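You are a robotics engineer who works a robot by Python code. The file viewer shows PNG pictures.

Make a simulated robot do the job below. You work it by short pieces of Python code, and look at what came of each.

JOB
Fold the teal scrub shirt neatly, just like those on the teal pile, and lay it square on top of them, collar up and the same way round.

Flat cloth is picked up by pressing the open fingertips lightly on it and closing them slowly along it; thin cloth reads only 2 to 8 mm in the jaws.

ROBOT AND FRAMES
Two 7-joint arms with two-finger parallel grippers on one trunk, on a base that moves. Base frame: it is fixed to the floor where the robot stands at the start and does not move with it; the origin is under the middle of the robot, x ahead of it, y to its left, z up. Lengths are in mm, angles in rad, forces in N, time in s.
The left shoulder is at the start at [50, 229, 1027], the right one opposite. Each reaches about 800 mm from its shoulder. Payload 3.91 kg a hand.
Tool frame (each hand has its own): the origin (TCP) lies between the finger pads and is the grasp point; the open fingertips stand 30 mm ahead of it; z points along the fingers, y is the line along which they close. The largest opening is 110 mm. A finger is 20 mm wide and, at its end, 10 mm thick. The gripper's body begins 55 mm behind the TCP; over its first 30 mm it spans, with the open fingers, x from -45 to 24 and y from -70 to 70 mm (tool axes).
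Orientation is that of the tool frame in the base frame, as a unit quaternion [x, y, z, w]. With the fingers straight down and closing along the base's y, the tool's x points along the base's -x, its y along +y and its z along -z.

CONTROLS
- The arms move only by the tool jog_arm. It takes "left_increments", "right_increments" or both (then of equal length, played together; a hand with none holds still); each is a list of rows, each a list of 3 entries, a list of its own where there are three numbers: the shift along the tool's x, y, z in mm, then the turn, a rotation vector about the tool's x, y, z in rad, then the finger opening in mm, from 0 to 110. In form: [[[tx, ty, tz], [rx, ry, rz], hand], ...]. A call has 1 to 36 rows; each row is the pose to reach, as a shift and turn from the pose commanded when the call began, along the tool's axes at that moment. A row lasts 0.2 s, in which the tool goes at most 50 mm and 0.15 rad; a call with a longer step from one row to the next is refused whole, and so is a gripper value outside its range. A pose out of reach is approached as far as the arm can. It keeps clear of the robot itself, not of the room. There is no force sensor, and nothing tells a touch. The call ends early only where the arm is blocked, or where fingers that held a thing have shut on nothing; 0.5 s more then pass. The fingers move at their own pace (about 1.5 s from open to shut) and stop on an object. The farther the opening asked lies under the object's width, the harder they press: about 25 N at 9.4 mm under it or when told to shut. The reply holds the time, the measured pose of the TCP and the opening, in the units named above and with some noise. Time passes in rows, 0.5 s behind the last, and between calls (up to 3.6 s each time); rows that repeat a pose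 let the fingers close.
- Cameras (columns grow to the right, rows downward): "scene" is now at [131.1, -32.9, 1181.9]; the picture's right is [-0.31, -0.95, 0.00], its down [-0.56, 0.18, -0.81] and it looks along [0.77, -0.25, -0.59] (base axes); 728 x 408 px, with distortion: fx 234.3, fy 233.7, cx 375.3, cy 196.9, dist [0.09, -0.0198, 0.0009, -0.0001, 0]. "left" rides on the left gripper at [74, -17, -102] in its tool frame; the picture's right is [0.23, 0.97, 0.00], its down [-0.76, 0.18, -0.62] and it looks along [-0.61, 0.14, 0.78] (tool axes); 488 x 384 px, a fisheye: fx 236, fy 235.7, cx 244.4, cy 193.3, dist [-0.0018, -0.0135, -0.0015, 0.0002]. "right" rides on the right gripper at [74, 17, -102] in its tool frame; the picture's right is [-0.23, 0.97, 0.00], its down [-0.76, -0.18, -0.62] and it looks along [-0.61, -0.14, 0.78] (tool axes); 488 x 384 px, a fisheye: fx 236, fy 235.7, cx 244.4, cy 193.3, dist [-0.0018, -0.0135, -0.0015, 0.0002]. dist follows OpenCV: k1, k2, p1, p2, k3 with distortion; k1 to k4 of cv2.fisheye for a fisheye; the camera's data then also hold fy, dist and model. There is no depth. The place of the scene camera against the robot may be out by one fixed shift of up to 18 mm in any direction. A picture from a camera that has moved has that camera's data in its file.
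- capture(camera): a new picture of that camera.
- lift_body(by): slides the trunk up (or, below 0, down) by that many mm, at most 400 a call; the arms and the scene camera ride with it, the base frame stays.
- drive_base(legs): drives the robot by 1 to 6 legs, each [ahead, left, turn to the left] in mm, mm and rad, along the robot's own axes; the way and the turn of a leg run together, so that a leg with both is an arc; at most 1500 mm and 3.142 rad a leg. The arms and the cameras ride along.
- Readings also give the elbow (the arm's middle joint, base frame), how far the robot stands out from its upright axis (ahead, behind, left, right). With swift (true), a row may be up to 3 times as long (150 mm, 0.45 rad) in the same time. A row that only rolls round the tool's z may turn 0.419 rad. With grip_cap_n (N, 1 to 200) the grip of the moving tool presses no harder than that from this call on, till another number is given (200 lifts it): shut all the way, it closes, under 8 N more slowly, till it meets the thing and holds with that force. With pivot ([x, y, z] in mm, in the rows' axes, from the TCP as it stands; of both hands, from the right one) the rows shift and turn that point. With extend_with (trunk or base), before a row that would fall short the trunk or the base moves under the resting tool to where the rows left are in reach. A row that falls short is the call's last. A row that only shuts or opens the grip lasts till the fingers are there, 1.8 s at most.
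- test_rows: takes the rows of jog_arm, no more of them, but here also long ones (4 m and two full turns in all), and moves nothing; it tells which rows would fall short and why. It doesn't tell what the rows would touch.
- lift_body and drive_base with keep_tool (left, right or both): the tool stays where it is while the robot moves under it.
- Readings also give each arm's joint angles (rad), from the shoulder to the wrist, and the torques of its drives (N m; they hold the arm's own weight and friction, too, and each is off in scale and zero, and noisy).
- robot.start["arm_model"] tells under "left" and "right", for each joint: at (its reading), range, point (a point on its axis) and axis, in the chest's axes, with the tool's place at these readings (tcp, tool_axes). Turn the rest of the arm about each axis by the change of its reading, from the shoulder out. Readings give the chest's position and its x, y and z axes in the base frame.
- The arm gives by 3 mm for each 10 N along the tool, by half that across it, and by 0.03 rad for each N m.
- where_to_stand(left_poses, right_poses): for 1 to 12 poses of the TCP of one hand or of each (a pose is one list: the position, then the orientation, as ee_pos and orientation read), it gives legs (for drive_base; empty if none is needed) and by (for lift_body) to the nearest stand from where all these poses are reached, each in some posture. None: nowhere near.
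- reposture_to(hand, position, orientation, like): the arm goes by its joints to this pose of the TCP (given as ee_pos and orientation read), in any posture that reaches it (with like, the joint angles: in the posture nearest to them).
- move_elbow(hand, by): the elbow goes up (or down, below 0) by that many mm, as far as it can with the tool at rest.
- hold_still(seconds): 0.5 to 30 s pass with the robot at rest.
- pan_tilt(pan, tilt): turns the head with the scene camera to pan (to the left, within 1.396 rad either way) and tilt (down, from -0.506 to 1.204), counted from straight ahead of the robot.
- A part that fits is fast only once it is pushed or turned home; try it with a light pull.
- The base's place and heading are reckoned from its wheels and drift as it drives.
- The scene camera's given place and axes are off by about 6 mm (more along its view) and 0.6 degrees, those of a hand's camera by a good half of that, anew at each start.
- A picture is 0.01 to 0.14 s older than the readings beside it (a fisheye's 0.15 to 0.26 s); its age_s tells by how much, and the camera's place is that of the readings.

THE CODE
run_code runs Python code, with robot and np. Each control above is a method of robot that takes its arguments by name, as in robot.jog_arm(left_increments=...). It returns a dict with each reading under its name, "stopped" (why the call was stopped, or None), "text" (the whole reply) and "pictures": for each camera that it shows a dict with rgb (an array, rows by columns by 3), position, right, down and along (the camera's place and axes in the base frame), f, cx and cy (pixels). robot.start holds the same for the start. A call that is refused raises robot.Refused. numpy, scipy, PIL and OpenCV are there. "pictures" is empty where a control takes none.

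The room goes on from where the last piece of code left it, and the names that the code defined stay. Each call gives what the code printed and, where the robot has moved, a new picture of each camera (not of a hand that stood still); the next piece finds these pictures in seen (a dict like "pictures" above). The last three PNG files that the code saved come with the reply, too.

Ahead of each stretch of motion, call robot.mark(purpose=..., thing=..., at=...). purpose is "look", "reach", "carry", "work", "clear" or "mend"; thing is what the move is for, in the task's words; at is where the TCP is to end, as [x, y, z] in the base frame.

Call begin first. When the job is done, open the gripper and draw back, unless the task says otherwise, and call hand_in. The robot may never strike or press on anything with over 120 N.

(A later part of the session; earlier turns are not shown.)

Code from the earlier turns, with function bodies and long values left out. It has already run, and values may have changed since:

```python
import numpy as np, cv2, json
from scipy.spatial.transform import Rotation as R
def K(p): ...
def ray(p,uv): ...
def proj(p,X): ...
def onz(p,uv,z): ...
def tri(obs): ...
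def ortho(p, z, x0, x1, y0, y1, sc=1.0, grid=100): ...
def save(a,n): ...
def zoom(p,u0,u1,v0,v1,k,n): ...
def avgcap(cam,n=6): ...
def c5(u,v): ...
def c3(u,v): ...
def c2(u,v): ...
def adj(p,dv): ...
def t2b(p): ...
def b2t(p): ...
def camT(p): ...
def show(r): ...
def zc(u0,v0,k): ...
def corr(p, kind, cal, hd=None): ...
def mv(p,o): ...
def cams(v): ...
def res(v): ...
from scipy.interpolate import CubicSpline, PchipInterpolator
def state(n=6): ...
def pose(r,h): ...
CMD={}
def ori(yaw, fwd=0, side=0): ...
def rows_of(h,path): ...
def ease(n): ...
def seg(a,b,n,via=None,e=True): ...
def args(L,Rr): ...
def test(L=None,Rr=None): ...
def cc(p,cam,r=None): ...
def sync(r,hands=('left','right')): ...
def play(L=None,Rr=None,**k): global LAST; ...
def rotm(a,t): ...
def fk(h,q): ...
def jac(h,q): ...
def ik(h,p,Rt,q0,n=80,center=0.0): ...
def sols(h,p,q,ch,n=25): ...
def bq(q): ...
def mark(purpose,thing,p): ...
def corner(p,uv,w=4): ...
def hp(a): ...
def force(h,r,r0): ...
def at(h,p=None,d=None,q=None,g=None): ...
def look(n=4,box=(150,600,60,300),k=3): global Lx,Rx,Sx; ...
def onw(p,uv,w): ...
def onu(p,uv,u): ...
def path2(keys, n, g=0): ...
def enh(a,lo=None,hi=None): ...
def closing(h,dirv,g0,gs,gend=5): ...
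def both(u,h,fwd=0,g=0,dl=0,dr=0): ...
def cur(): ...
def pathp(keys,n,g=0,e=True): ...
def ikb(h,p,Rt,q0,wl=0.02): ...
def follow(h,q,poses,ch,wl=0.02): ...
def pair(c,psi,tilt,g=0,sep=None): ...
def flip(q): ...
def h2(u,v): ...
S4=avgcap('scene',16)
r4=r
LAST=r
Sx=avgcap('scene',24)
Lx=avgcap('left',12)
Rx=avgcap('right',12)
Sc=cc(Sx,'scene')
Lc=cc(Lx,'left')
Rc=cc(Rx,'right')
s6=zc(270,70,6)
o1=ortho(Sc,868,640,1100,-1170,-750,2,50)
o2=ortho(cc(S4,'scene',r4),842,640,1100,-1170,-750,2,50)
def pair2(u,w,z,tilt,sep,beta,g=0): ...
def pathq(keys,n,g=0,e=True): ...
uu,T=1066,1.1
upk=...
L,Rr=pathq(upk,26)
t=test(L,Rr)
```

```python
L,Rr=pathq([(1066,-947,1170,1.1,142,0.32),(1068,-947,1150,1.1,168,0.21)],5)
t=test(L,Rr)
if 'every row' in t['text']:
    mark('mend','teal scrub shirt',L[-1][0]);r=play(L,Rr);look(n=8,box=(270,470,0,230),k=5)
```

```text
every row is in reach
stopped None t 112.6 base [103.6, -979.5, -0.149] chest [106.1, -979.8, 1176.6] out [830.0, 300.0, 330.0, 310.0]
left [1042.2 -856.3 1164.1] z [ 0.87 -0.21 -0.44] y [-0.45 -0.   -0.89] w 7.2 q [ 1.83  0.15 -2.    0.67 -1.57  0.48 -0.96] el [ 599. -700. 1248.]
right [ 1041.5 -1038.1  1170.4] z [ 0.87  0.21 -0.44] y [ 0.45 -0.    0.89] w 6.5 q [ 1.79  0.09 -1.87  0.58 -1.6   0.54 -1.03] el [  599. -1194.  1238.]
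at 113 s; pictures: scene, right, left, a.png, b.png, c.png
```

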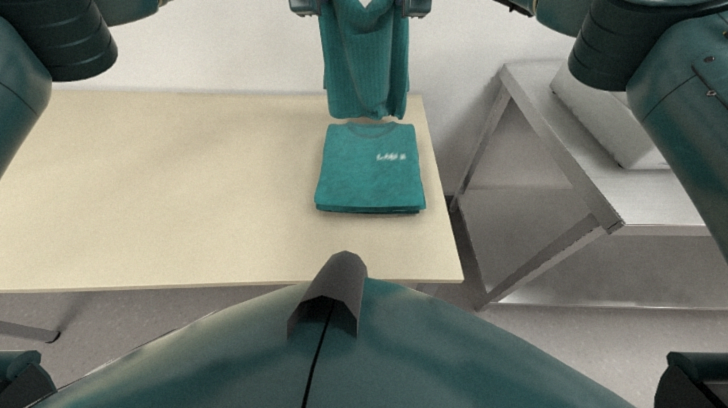

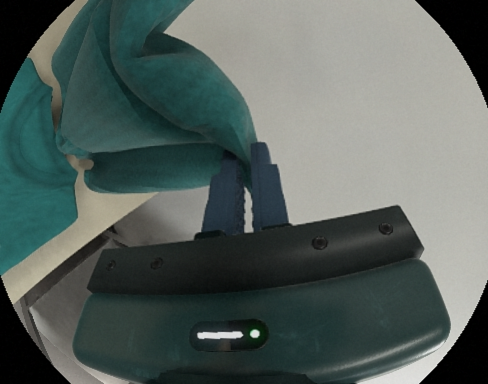

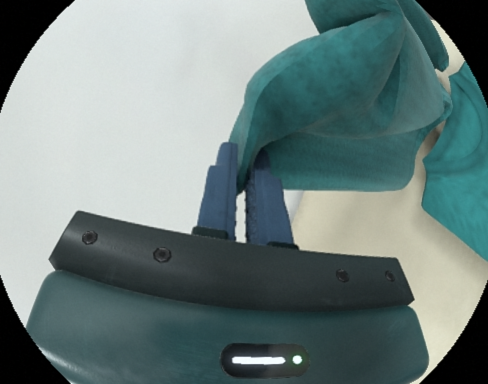

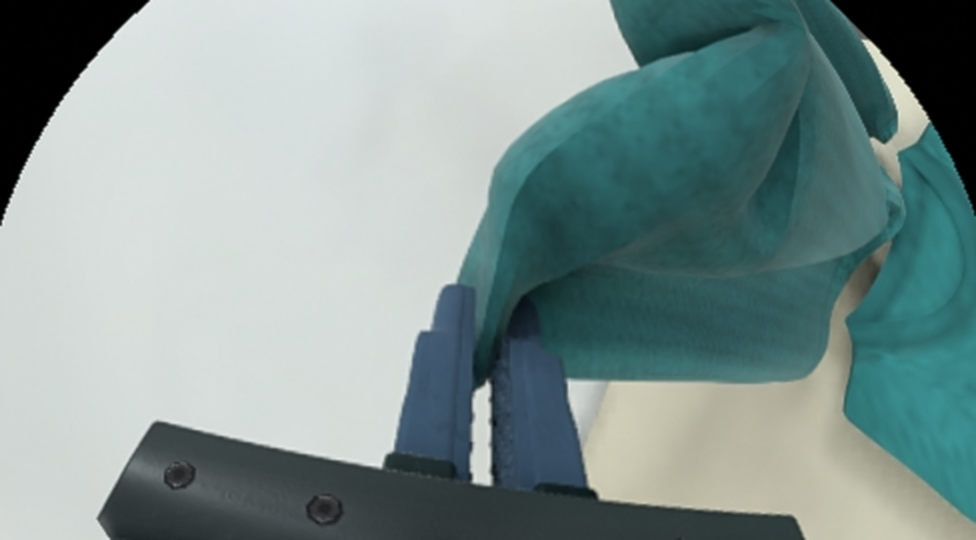

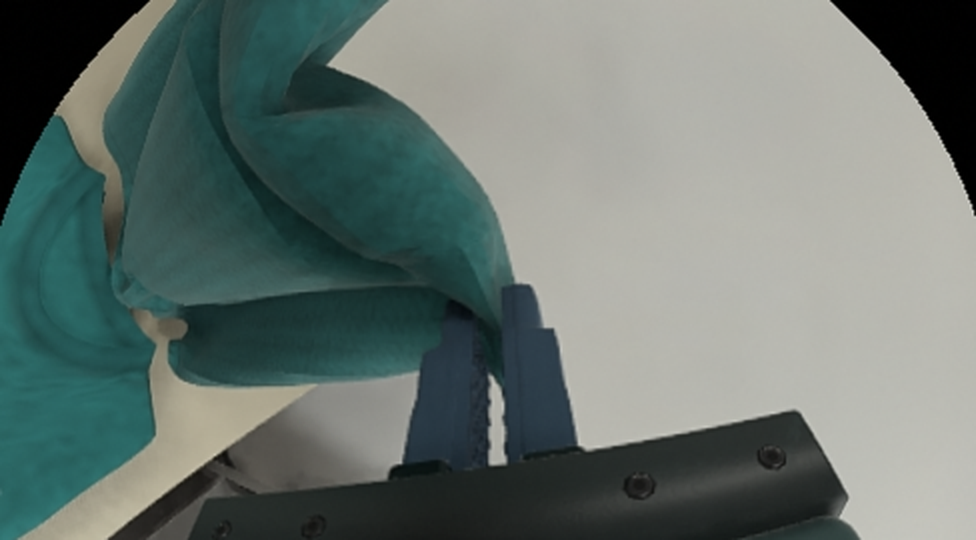

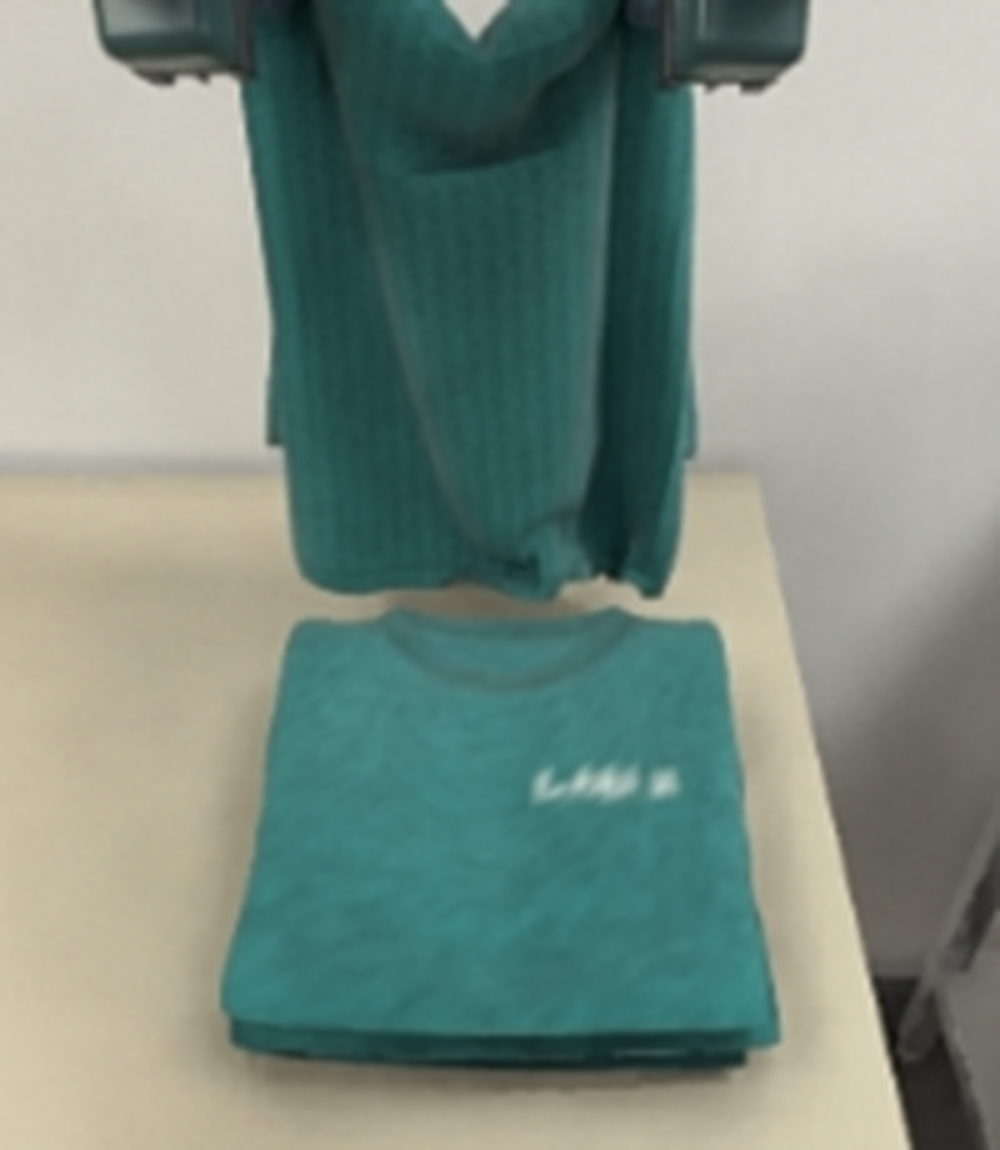

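```python
Sx=avgcap('scene',20);Sc=cc(Sx,'scene');Lc=cc(Lx,'left');Rc=cc(Rx,'right');s5=zc(270,0,5)
for z in(880,895,910,925): print(z,onz(Sc,[s5(266,443),s5(697,455)],z).round().tolist())
print('hem',tri([(Sc,s5(305,585)),(Lc,h2(815,372))]),tri([(Sc,s5(662,595)),(Rc,h2(172,372))]))
print('pleat',tri([(Sc,s5(548,598)),(Lc,h2(903,215)),(Rc,h2(114,290))]))
zoom(Sx,305,430,40,135,12,'a.png');zoom(Rx,20,160,90,220,9,'b.png');zoom(Lx,350,488,40,210,7,'c.png')
```

```text
880 [[1176.0, -790.0, 880.0], [1157.0, -1091.0, 880.0]]
895 [[1147.0, -796.0, 895.0], [1129.0, -1087.0, 895.0]]
910 [[1119.0, -803.0, 910.0], [1102.0, -1082.0, 910.0]]
925 [[1091.0, -809.0, 925.0], [1074.0, -1078.0, 925.0]]
hem (array([1050.54 , -834.208,  851.931]), [array([2.8, 0.1]), array([-2. ,  5.3])]) (array([ 1059.917, -1060.804,   836.325]), [array([-0.8,  0.1]), array([0.7, 1.4])])
pleat (array([1027.635, -981.992,  859.461]), [array([-1. , -0.5]), array([-2.4,  1.3]), array([-1. ,  5.5])])
at 113 s; pictures: a.png, b.png, c.png
```

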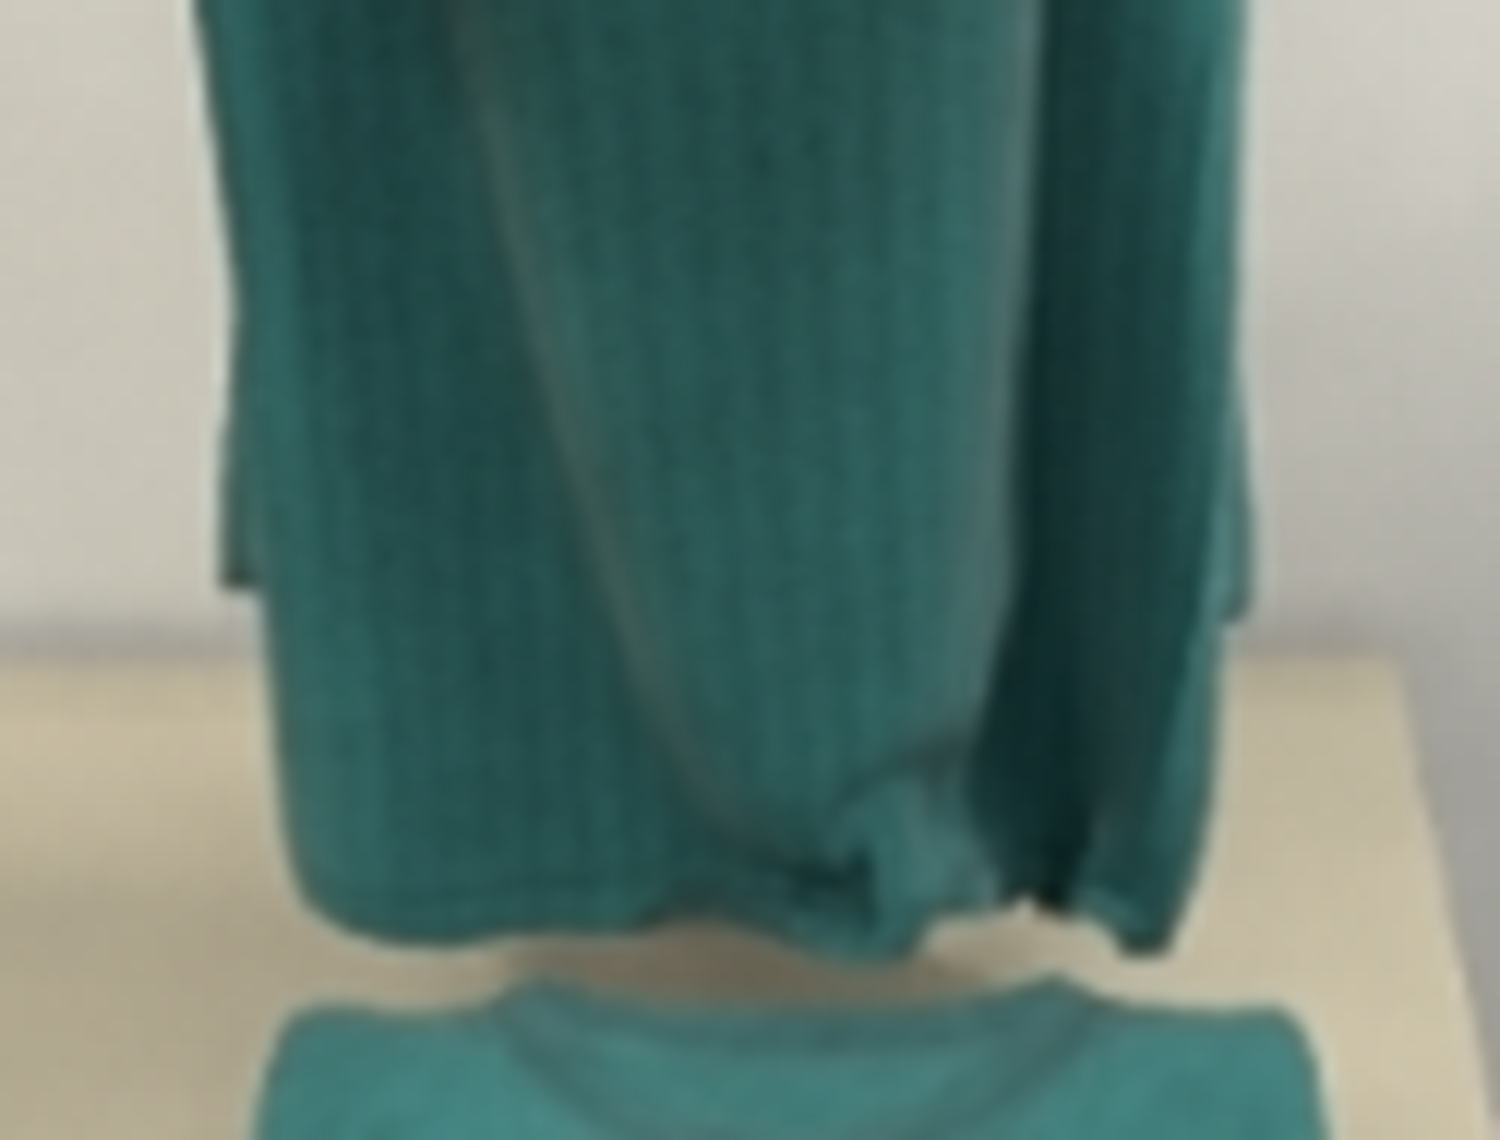

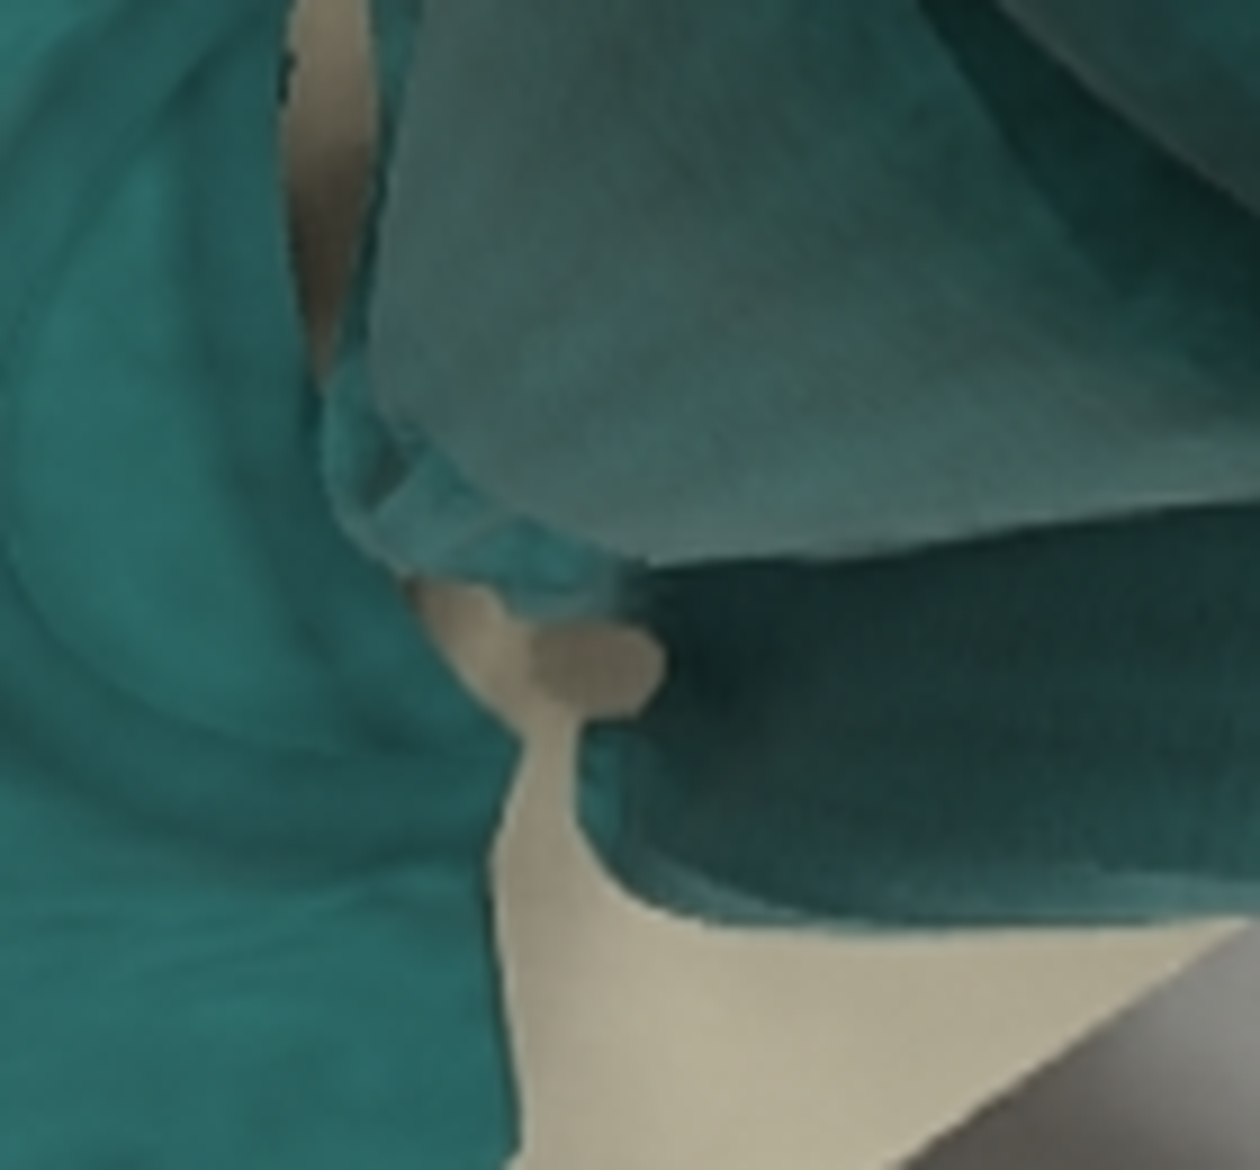

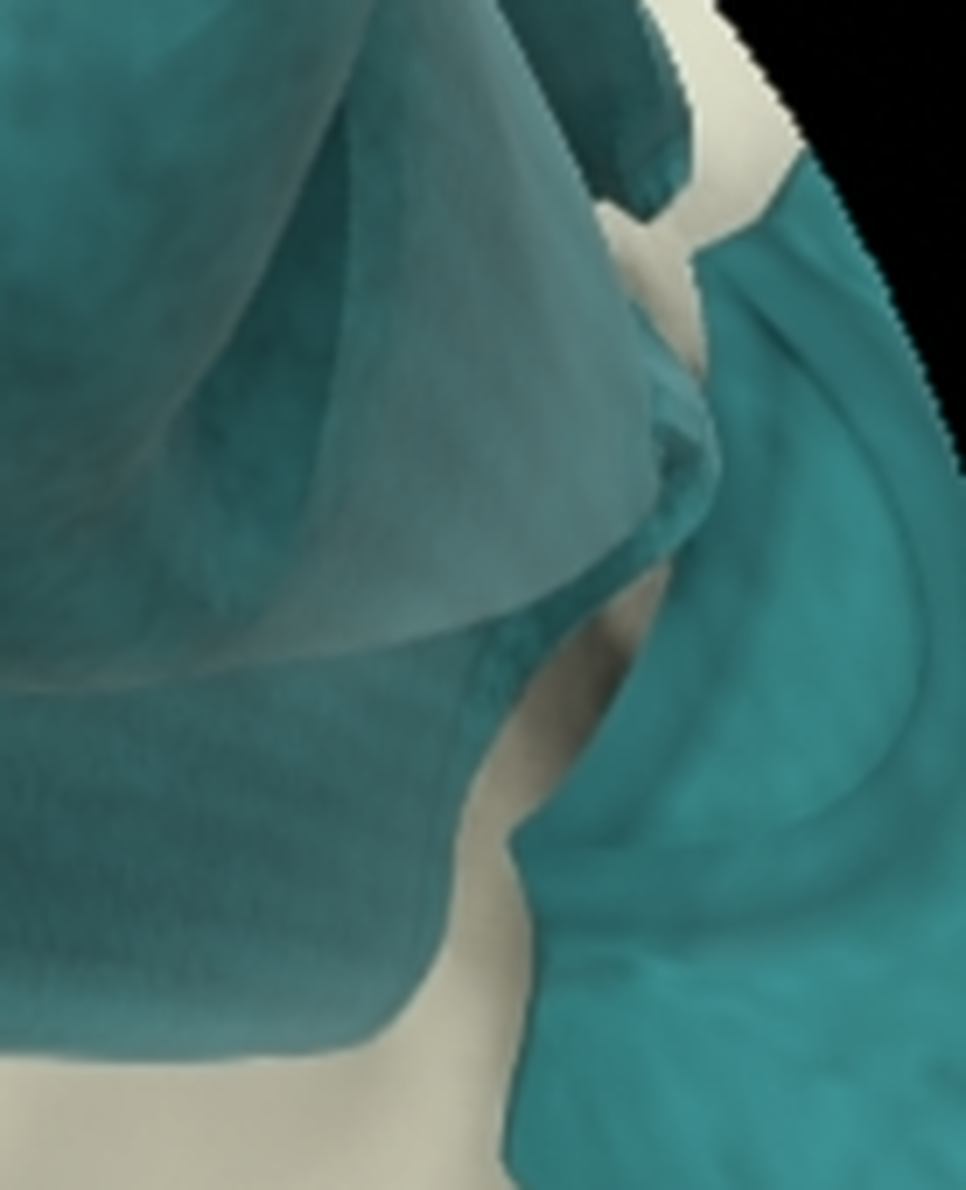

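```python
L,Rr=pathq([(1068,-947,1150,1.1,168,0.21),(1072,-948,1172,1.12,185,0.16),(1078,-949,1166,1.15,206,0.10)],7)
t=test(L,Rr)
if 'every row' in t['text']:
    mark('mend','teal scrub shirt',L[-1][0]);r=play(L,Rr);look(n=8,box=(290,440,0,150),k=8)
```

```text
every row is in reach
stopped None t 115.3 base [103.6, -979.5, -0.149] chest [106.1, -979.8, 1176.6] out [840.0, 300.0, 320.0, 300.0]
left [1050.9 -843.  1178.9] z [ 0.91 -0.1  -0.4 ] y [-0.41 -0.   -0.91] w 7.2 q [ 1.85  0.11 -2.08  0.61 -1.67  0.5  -0.8 ] el [ 598. -713. 1254.]
right [ 1050.5 -1055.3  1184.9] z [ 0.91  0.1  -0.41] y [0.41 0.   0.91] w 6.5 q [ 1.82  0.05 -1.96  0.53 -1.72  0.55 -0.87] el [  597. -1183.  1244.]
at 116 s; pictures: scene, right, left, a.png, b.png, c.png
```

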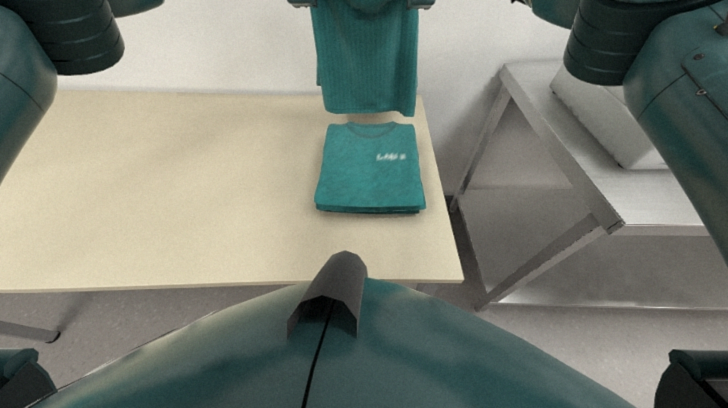

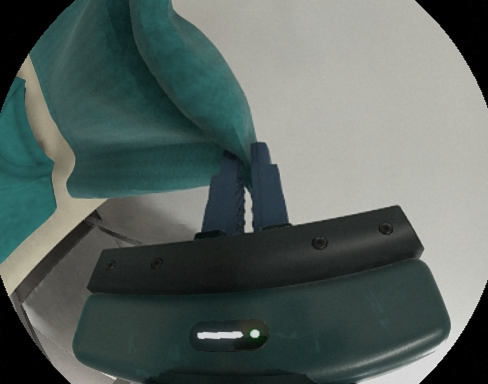

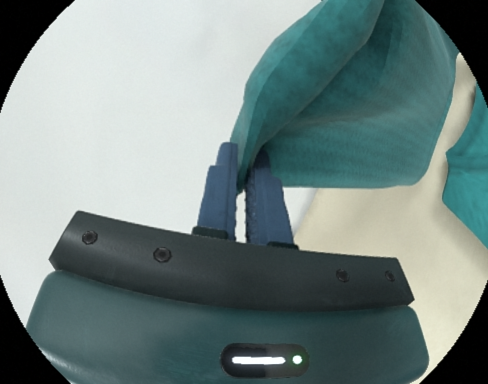

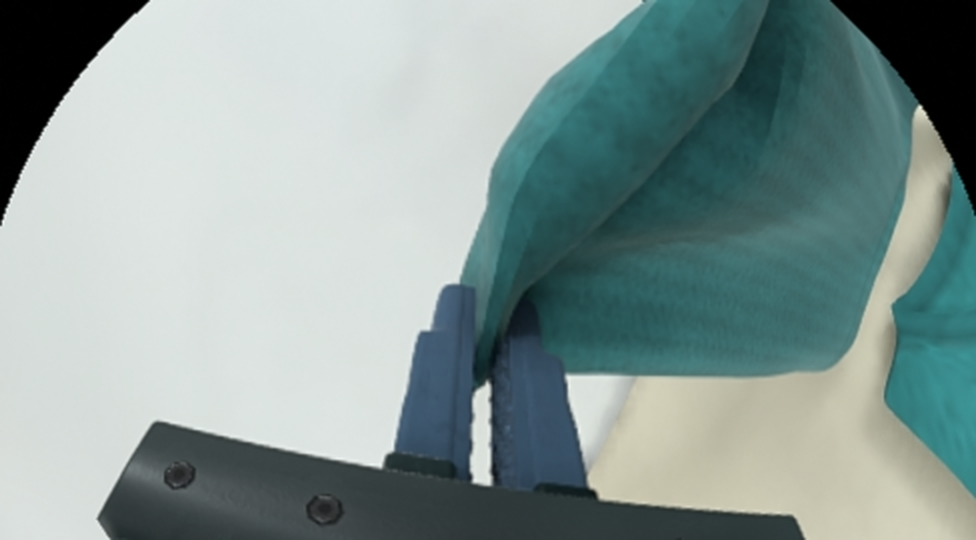

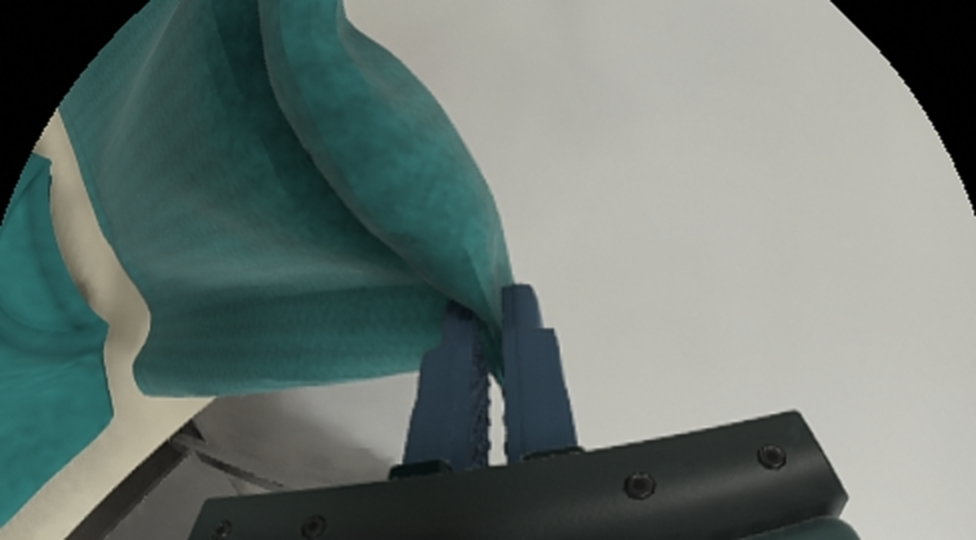

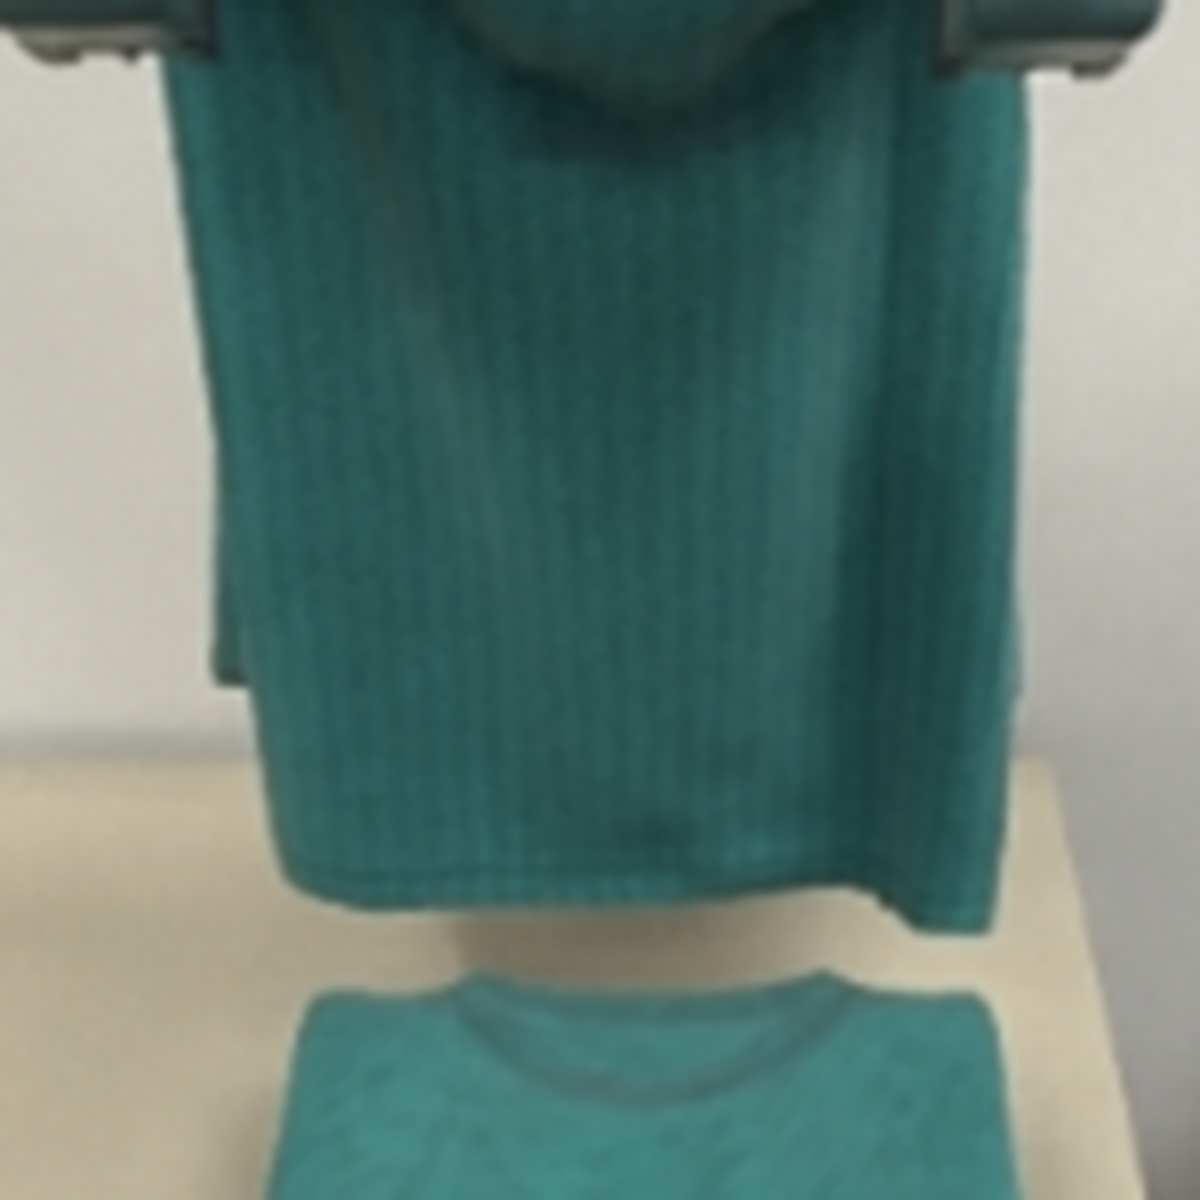

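```python
L,Rr=pathq([(1078,-949,1166,1.15,206,0.10),(1078,-951,1150,1.12,241,0.0)],5)
t=test(L,Rr)
if 'every row' in t['text']:
    mark('mend','teal scrub shirt',L[-1][0]);r=play(L,Rr);look(n=8,box=(290,440,0,150),k=8)
```

```text
every row is in reach
stopped None t 117.1 base [103.6, -979.5, -0.149] chest [106.1, -980.1, 1176.6] out [840.0, 300.0, 310.0, 300.0]
left [1051.4 -831.2 1163.7] z [ 0.9   0.   -0.44] y [-0.44  0.   -0.9 ] w 7.2 q [ 1.84  0.07 -2.13  0.58 -1.72  0.58 -0.72] el [ 600. -724. 1250.]
right [ 1050.8 -1071.9  1169.4] z [ 0.9   0.   -0.43] y [ 0.43 -0.    0.9 ] w 6.5 q [ 1.81  0.04 -2.02  0.52 -1.78  0.6  -0.77] el [  598. -1180.  1242.]
at 118 s; pictures: scene, right, left, a.png, b.png, c.png
```

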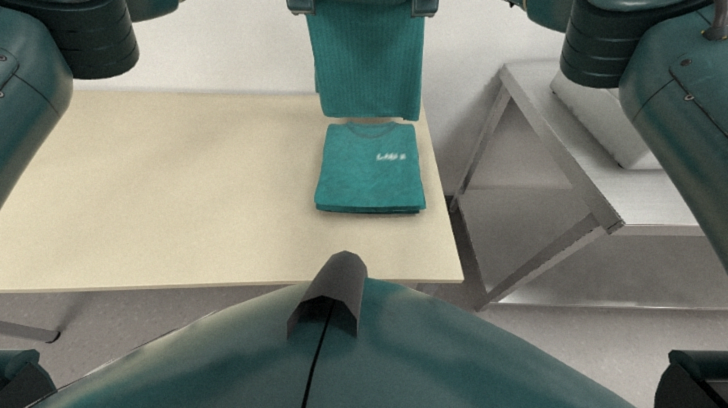

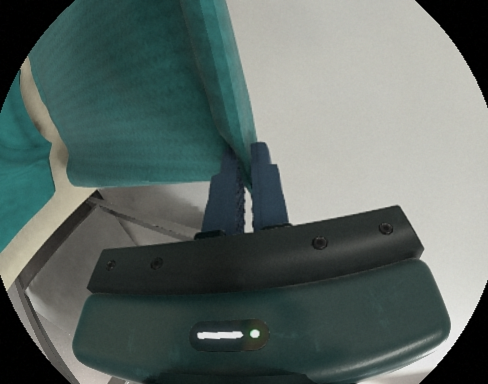

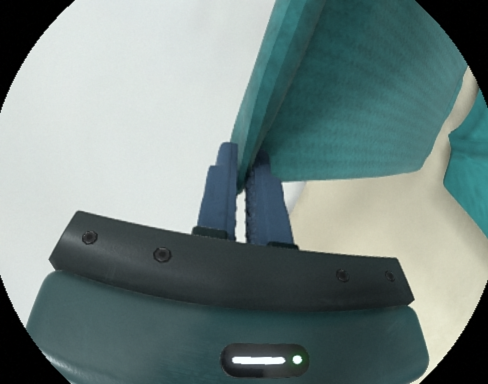

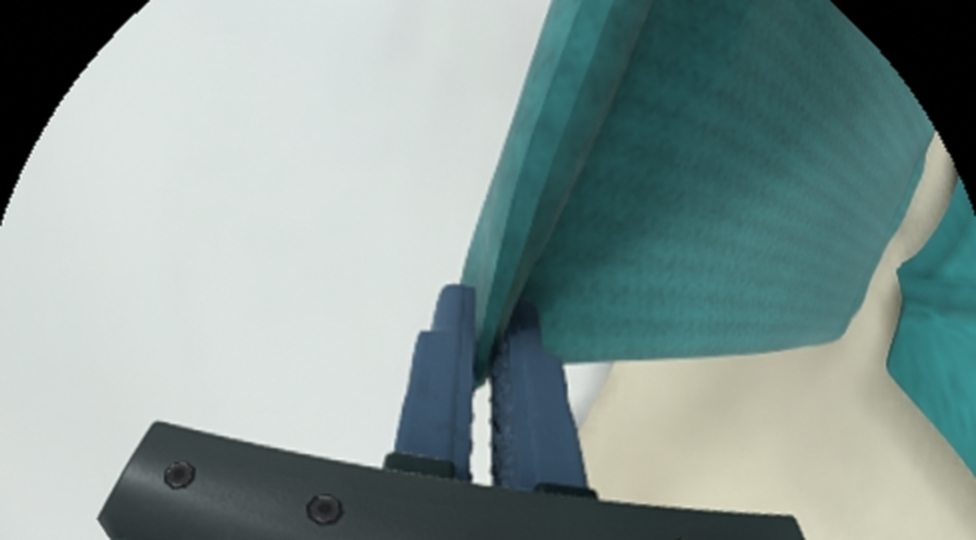

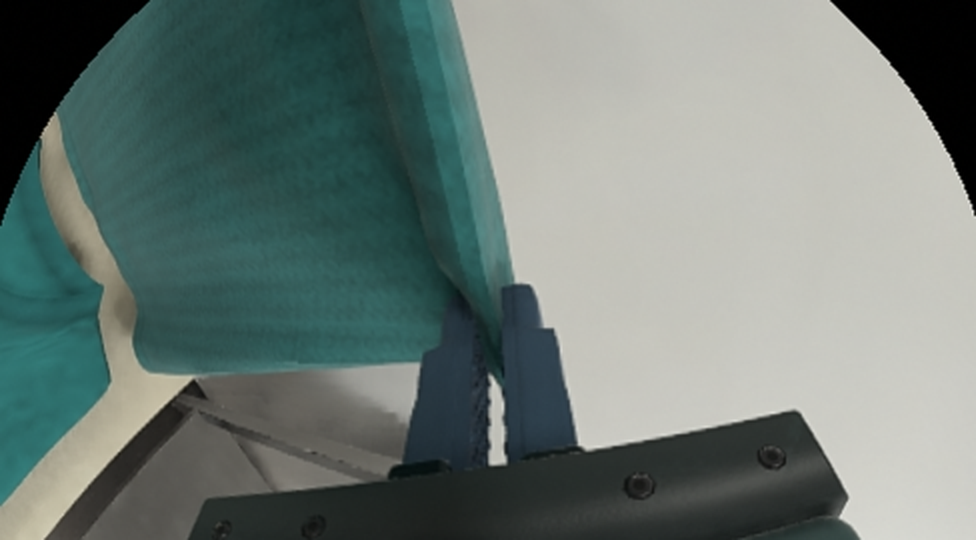

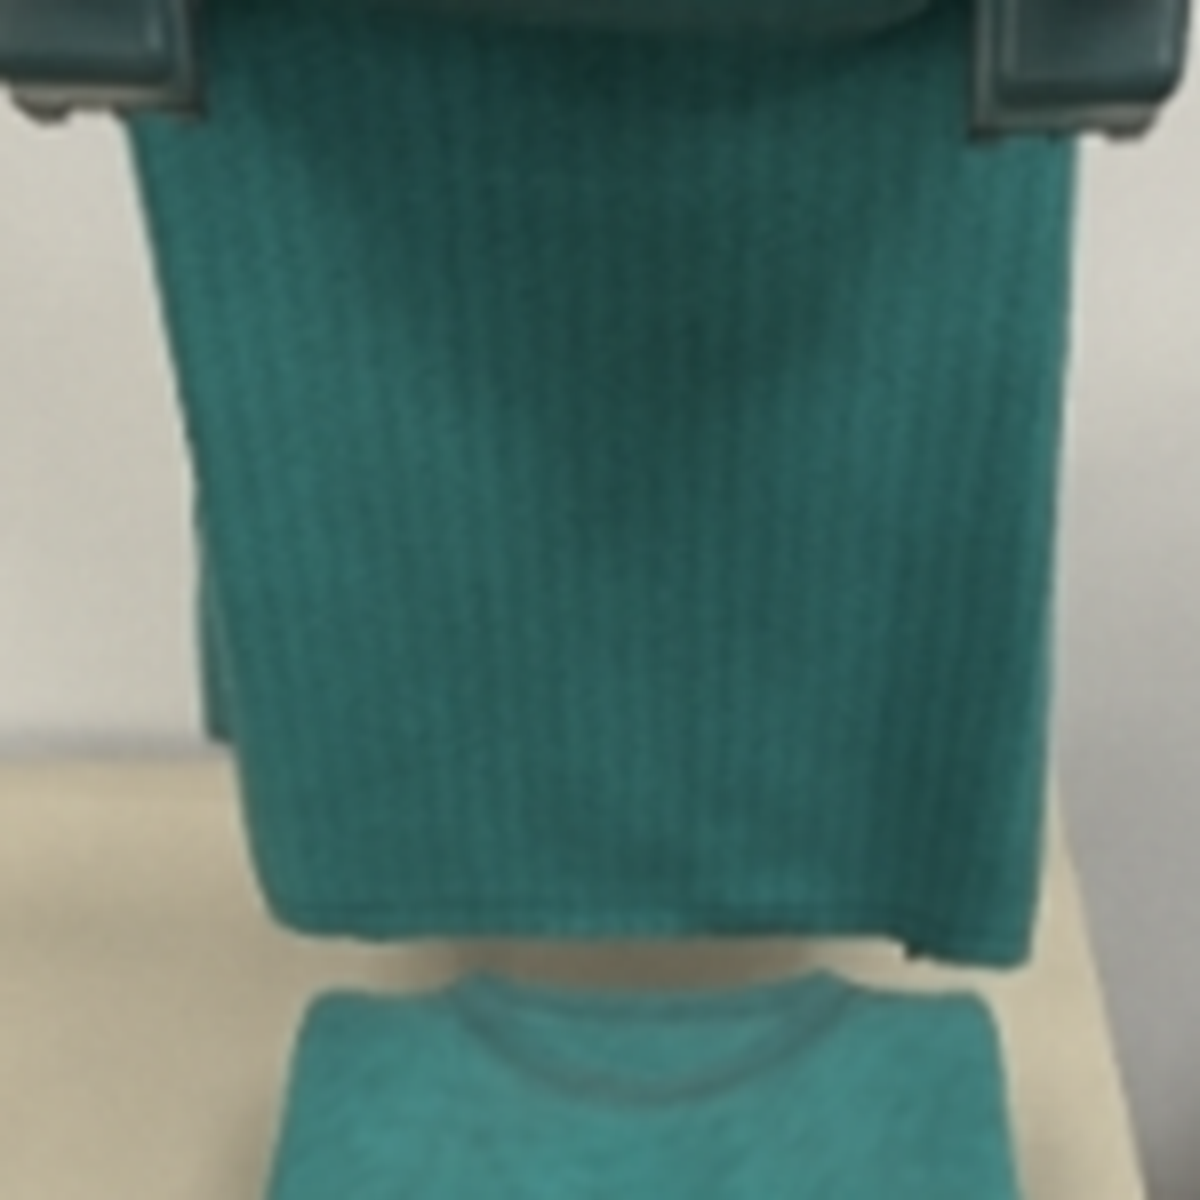

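```python
Sc=cc(Sx,'scene');s8=zc(290,0,8);print(onz(Sc,[s8(205,738)],895))
def evalp(keys,n,ub,zs,qs,label):
    P=pathq(keys,n,e=False);out={}
    for i,h in enumerate(('left','right')):
        q,w1,m1,Q=follow(h,qs[h],P[i],np.array([ub,-952,zs]));out[h]=q
        if h=='left' or w1>1: print(f'   {label} {h} err {w1:.0f} mg {m1.min():.2f}@{m1.argmin()+1} end {Q[-1].round(1).tolist()}')
    return out
w0=-951
for ub,zs in((60,1177),(60,1090),(20,1090),(20,1030)):
    print(ub,zs)
    qs={h:np.array(LAST[h+'_joint angles']) for h in('left','right')}
    off=246-ub
    qs=evalp([(1078,w0,1150,1.12,241,0),(1000,w0,1200,1.0,241,0),(464+off,w0,1200,0.6,241,0)],6,246,1177,qs,'back')
    qs=evalp([(464,w0,1200-(1177-zs),0.6,241,0),(470,w0,1070,0.5,241,0),(560,w0,1050,0.4,241,0),(710,w0,912,0.45,241,0),(790,w0,862,0.62 if ub<50 else 0.5,241,0)],10,ub,zs,qs,'lay')
    qs=evalp([(790,w0,900,0.65,241,0),(600,w0,920,0.7,230,0.05),(480,w0,835,0.95,226,0.06),(526,w0,803,0.95,226,0.06)],8,ub,zs,qs,'clamp')
    qs=evalp([(526,w0,803,0.95,226,0.06),(620,w0,950,0.8,226,0.06),(700,w0,1100,0.6,226,0.06),(620-off-20,w0,1170,0.6,226,0.06)],8,ub,zs,qs,'lift')
    qs=evalp([(620,w0,1170,0.6,226,0.06),(630,w0,1125,0.55,226,0.06),(720,w0,1120,0.5,226,0.06),(860,w0,990,0.45,226,0.06),(993,w0,866,0.47,226,0.06)],10,266,zs,qs,'final')
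```

```text
[[1124.196 -774.087  895.   ]]
60 1177
   back left err 0 mg 0.36@4 end [2.4, 0.7, -1.7, 2.1, -1.4, 1.5, -0.1, 464.6, -536.9, 1360.1]
   lay left err 0 mg 0.22@4 end [1.4, 0.1, -1.7, 0.6, -1.8, 0.9, -1.0, 415.8, -714.0, 1122.9]
   clamp left err 27 mg 0.00@3 end [1.7, 0.2, -2.6, 2.0, -2.9, 1.3, 1.0, 417.7, -680.5, 1185.3]
   clamp right err 24 mg 0.00@3 end [1.7, 0.2, -2.6, 2.0, -2.9, 1.3, 1.0, 417.3, -1224.1, 1191.0]
   lift left err 0 mg 0.01@5 end [2.3, 0.8, -1.6, 2.4, -1.4, 1.5, 0.0, 281.4, -524.4, 1343.5]
   final left err 0 mg 0.13@4 end [1.4, 0.1, -1.7, 0.6, -1.7, 0.9, -1.0, 622.0, -712.0, 1124.5]
60 1090
   back left err 0 mg 0.36@4 end [2.4, 0.7, -1.7, 2.1, -1.4, 1.5, -0.1, 464.6, -536.9, 1360.1]
   lay left err 0 mg 0.36@4 end [1.6, 0.2, -1.8, 0.7, -1.7, 1.0, -0.9, 419.2, -692.8, 1087.3]
   clamp left err 2 mg 0.00@5 end [1.9, 0.3, -2.6, 2.2, -2.9, 1.3, 0.9, 401.4, -650.4, 1169.6]
   lift left err 0 mg 0.25@5 end [2.5, 0.7, -1.5, 2.1, -1.2, 1.6, -0.2, 255.4, -532.9, 1288.2]
   final left err 0 mg 0.33@4 end [1.6, 0.2, -1.7, 0.7, -1.6, 1.0, -1.0, 625.2, -692.2, 1089.4]
20 1090
   back left err 0 mg 0.48@4 end [2.4, 0.7, -1.7, 2.0, -1.5, 1.5, -0.2, 477.9, -544.3, 1354.5]
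   lay left err 0 mg 0.41@4 end [1.5, 0.0, -1.7, 0.4, -1.7, 0.9, -1.0, 380.1, -731.4, 1072.6]
   clamp left err 0 mg 0.00@5 end [1.8, 0.4, -2.5, 2.1, -2.9, 1.2, 0.8, 357.4, -624.1, 1154.4]
   lift left err 0 mg 0.30@5 end [2.5, 0.7, -1.5, 2.1, -1.2, 1.6, -0.2, 215.8, -532.9, 1287.9]
   final left err 0 mg 0.33@4 end [1.6, 0.2, -1.7, 0.7, -1.6, 1.0, -1.0, 625.2, -692.2, 1089.4]
20 1030
   back left err 0 mg 0.48@4 end [2.4, 0.7, -1.7, 2.0, -1.5, 1.5, -0.2, 477.9, -544.3, 1354.5]
   lay left err 0 mg 0.45@4 end [1.6, 0.1, -1.8, 0.5, -1.7, 1.0, -1.1, 380.3, -726.2, 1046.1]
   clamp left err 0 mg 0.11@5 end [1.8, 0.6, -2.2, 2.2, -2.8, 1.3, 0.4, 330.6, -558.5, 1069.2]
   lift left err 0 mg 0.33@6 end [2.6, 0.7, -1.5, 1.9, -1.1, 1.7, -0.3, 201.9, -546.3, 1248.8]
   final left err 0 mg 0.40@6 end [1.7, 0.2, -1.8, 0.7, -1.6, 1.1, -1.0, 623.5, -692.8, 1063.0]
at 118 s; pictures: none, as the robot has not moved
```

```python
import inspect
show(LAST)
print(CMD)
```

```text
stopped None t 117.1 base [103.6, -979.5, -0.149] chest [106.1, -980.1, 1176.6] out [840.0, 300.0, 310.0, 300.0]
left [1051.4 -831.2 1163.7] z [ 0.9   0.   -0.44] y [-0.44  0.   -0.9 ] w 7.2 q [ 1.84  0.07 -2.13  0.58 -1.72  0.58 -0.72] el [ 600. -724. 1250.]
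right [ 1050.8 -1071.9  1169.4] z [ 0.9   0.   -0.43] y [ 0.43 -0.    0.9 ] w 6.5 q [ 1.81  0.04 -2.02  0.52 -1.78  0.6  -0.77] el [  598. -1180.  1242.]
{'left': [array([1050.997, -830.5  , 1163.07 ]), Rotation.from_matrix(array([[-0.   , -0.436,  0.9  ],
                            [-1.   ,  0.   , -0.   ],
                            [-0.   , -0.9  , -0.436]])), 0], 'right': [array([ 1050.997, -1071.5  ,  1170.37 ]), Rotation.from_matrix(array([[-0.   ,  0.436,  0.9  ],
                            [ 1.   ,  0.   ,  0.   ],
                            [-0.   ,  0.9  , -0.436]])), 0]}
at 118 s; pictures: none, as the robot has not moved
```

```python
look(4,(100,650,20,380),2)
save(Sx['rgb'],'c.png')
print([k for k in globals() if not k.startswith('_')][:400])
```

```text
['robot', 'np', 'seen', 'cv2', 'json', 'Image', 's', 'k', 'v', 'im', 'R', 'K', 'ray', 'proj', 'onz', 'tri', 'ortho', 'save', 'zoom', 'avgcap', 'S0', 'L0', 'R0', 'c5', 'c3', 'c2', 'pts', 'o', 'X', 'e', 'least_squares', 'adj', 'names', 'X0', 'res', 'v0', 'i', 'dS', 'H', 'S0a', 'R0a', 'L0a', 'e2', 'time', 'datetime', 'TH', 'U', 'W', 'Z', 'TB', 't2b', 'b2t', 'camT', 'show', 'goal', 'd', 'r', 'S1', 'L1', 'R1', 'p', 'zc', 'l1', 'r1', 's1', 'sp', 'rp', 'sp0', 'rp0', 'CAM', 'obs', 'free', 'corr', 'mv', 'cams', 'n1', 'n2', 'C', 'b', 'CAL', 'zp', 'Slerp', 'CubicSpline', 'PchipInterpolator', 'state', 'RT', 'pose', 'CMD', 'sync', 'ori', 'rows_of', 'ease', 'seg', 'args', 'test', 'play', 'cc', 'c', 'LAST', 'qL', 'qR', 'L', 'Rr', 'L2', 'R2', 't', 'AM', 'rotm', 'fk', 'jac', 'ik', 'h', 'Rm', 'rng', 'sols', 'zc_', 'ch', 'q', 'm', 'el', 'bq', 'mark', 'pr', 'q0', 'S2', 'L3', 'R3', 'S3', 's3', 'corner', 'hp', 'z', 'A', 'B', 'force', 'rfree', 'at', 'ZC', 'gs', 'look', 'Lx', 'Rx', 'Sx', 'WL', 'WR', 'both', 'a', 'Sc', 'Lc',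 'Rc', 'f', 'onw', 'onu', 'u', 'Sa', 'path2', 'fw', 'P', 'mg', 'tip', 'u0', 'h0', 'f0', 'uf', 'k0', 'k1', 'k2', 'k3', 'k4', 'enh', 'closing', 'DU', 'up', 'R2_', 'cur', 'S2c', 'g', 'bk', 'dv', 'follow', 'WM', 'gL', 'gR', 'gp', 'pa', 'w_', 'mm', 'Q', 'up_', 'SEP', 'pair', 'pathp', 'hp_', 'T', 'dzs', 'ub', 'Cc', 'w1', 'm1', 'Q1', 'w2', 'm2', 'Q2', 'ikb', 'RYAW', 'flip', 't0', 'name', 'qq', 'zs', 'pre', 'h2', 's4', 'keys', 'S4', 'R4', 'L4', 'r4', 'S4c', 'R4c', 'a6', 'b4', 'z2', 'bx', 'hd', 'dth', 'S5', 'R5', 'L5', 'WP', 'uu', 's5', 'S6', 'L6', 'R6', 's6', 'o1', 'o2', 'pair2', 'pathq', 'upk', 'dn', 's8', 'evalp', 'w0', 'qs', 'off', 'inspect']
at 118 s; pictures: a.png, b.png, c.png
```

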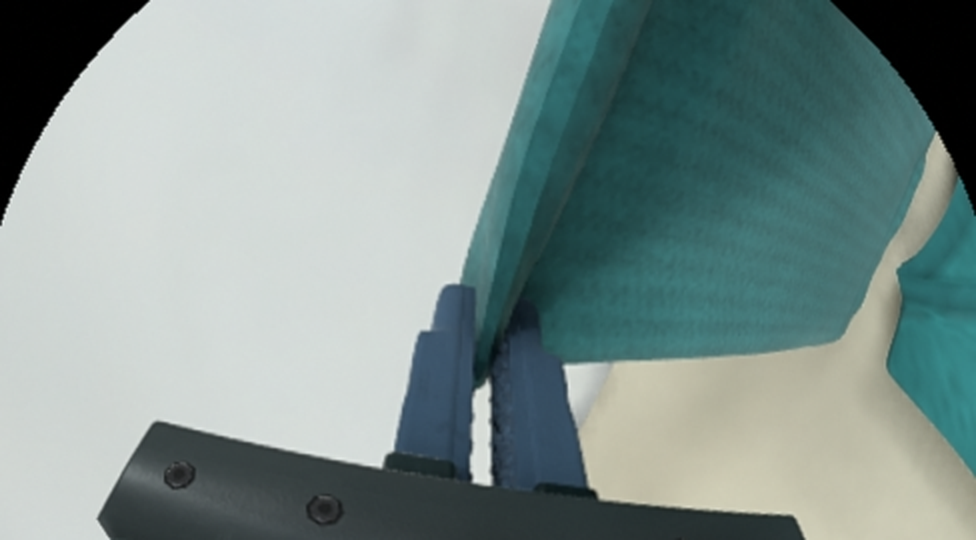

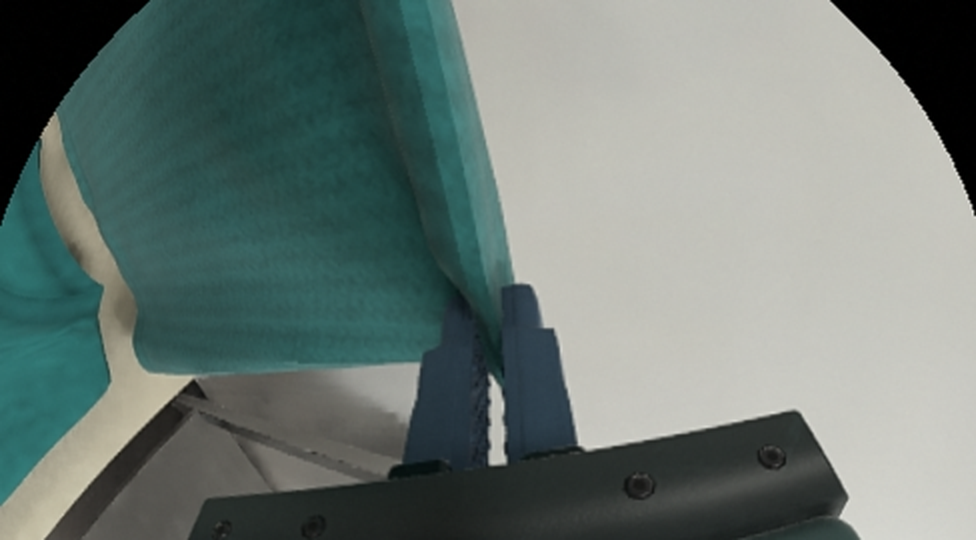

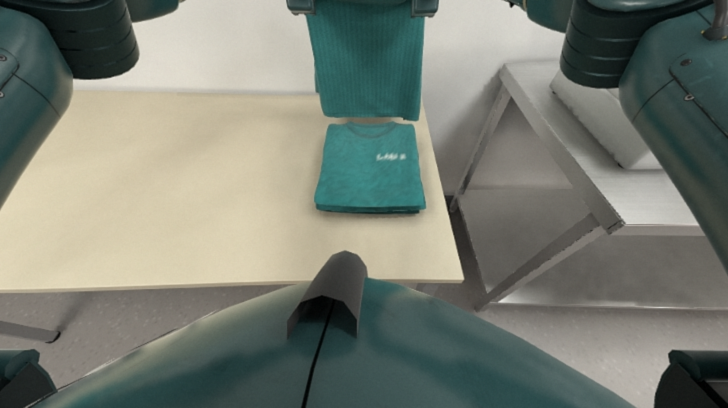

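```python
zoom(Sx,270,470,0,230,4,'c.png')
save(Lx['rgb'],'a.png');save(Rx['rgb'],'b.png')
```

```text
at 118 s; pictures: c.png, a.png, b.png
```

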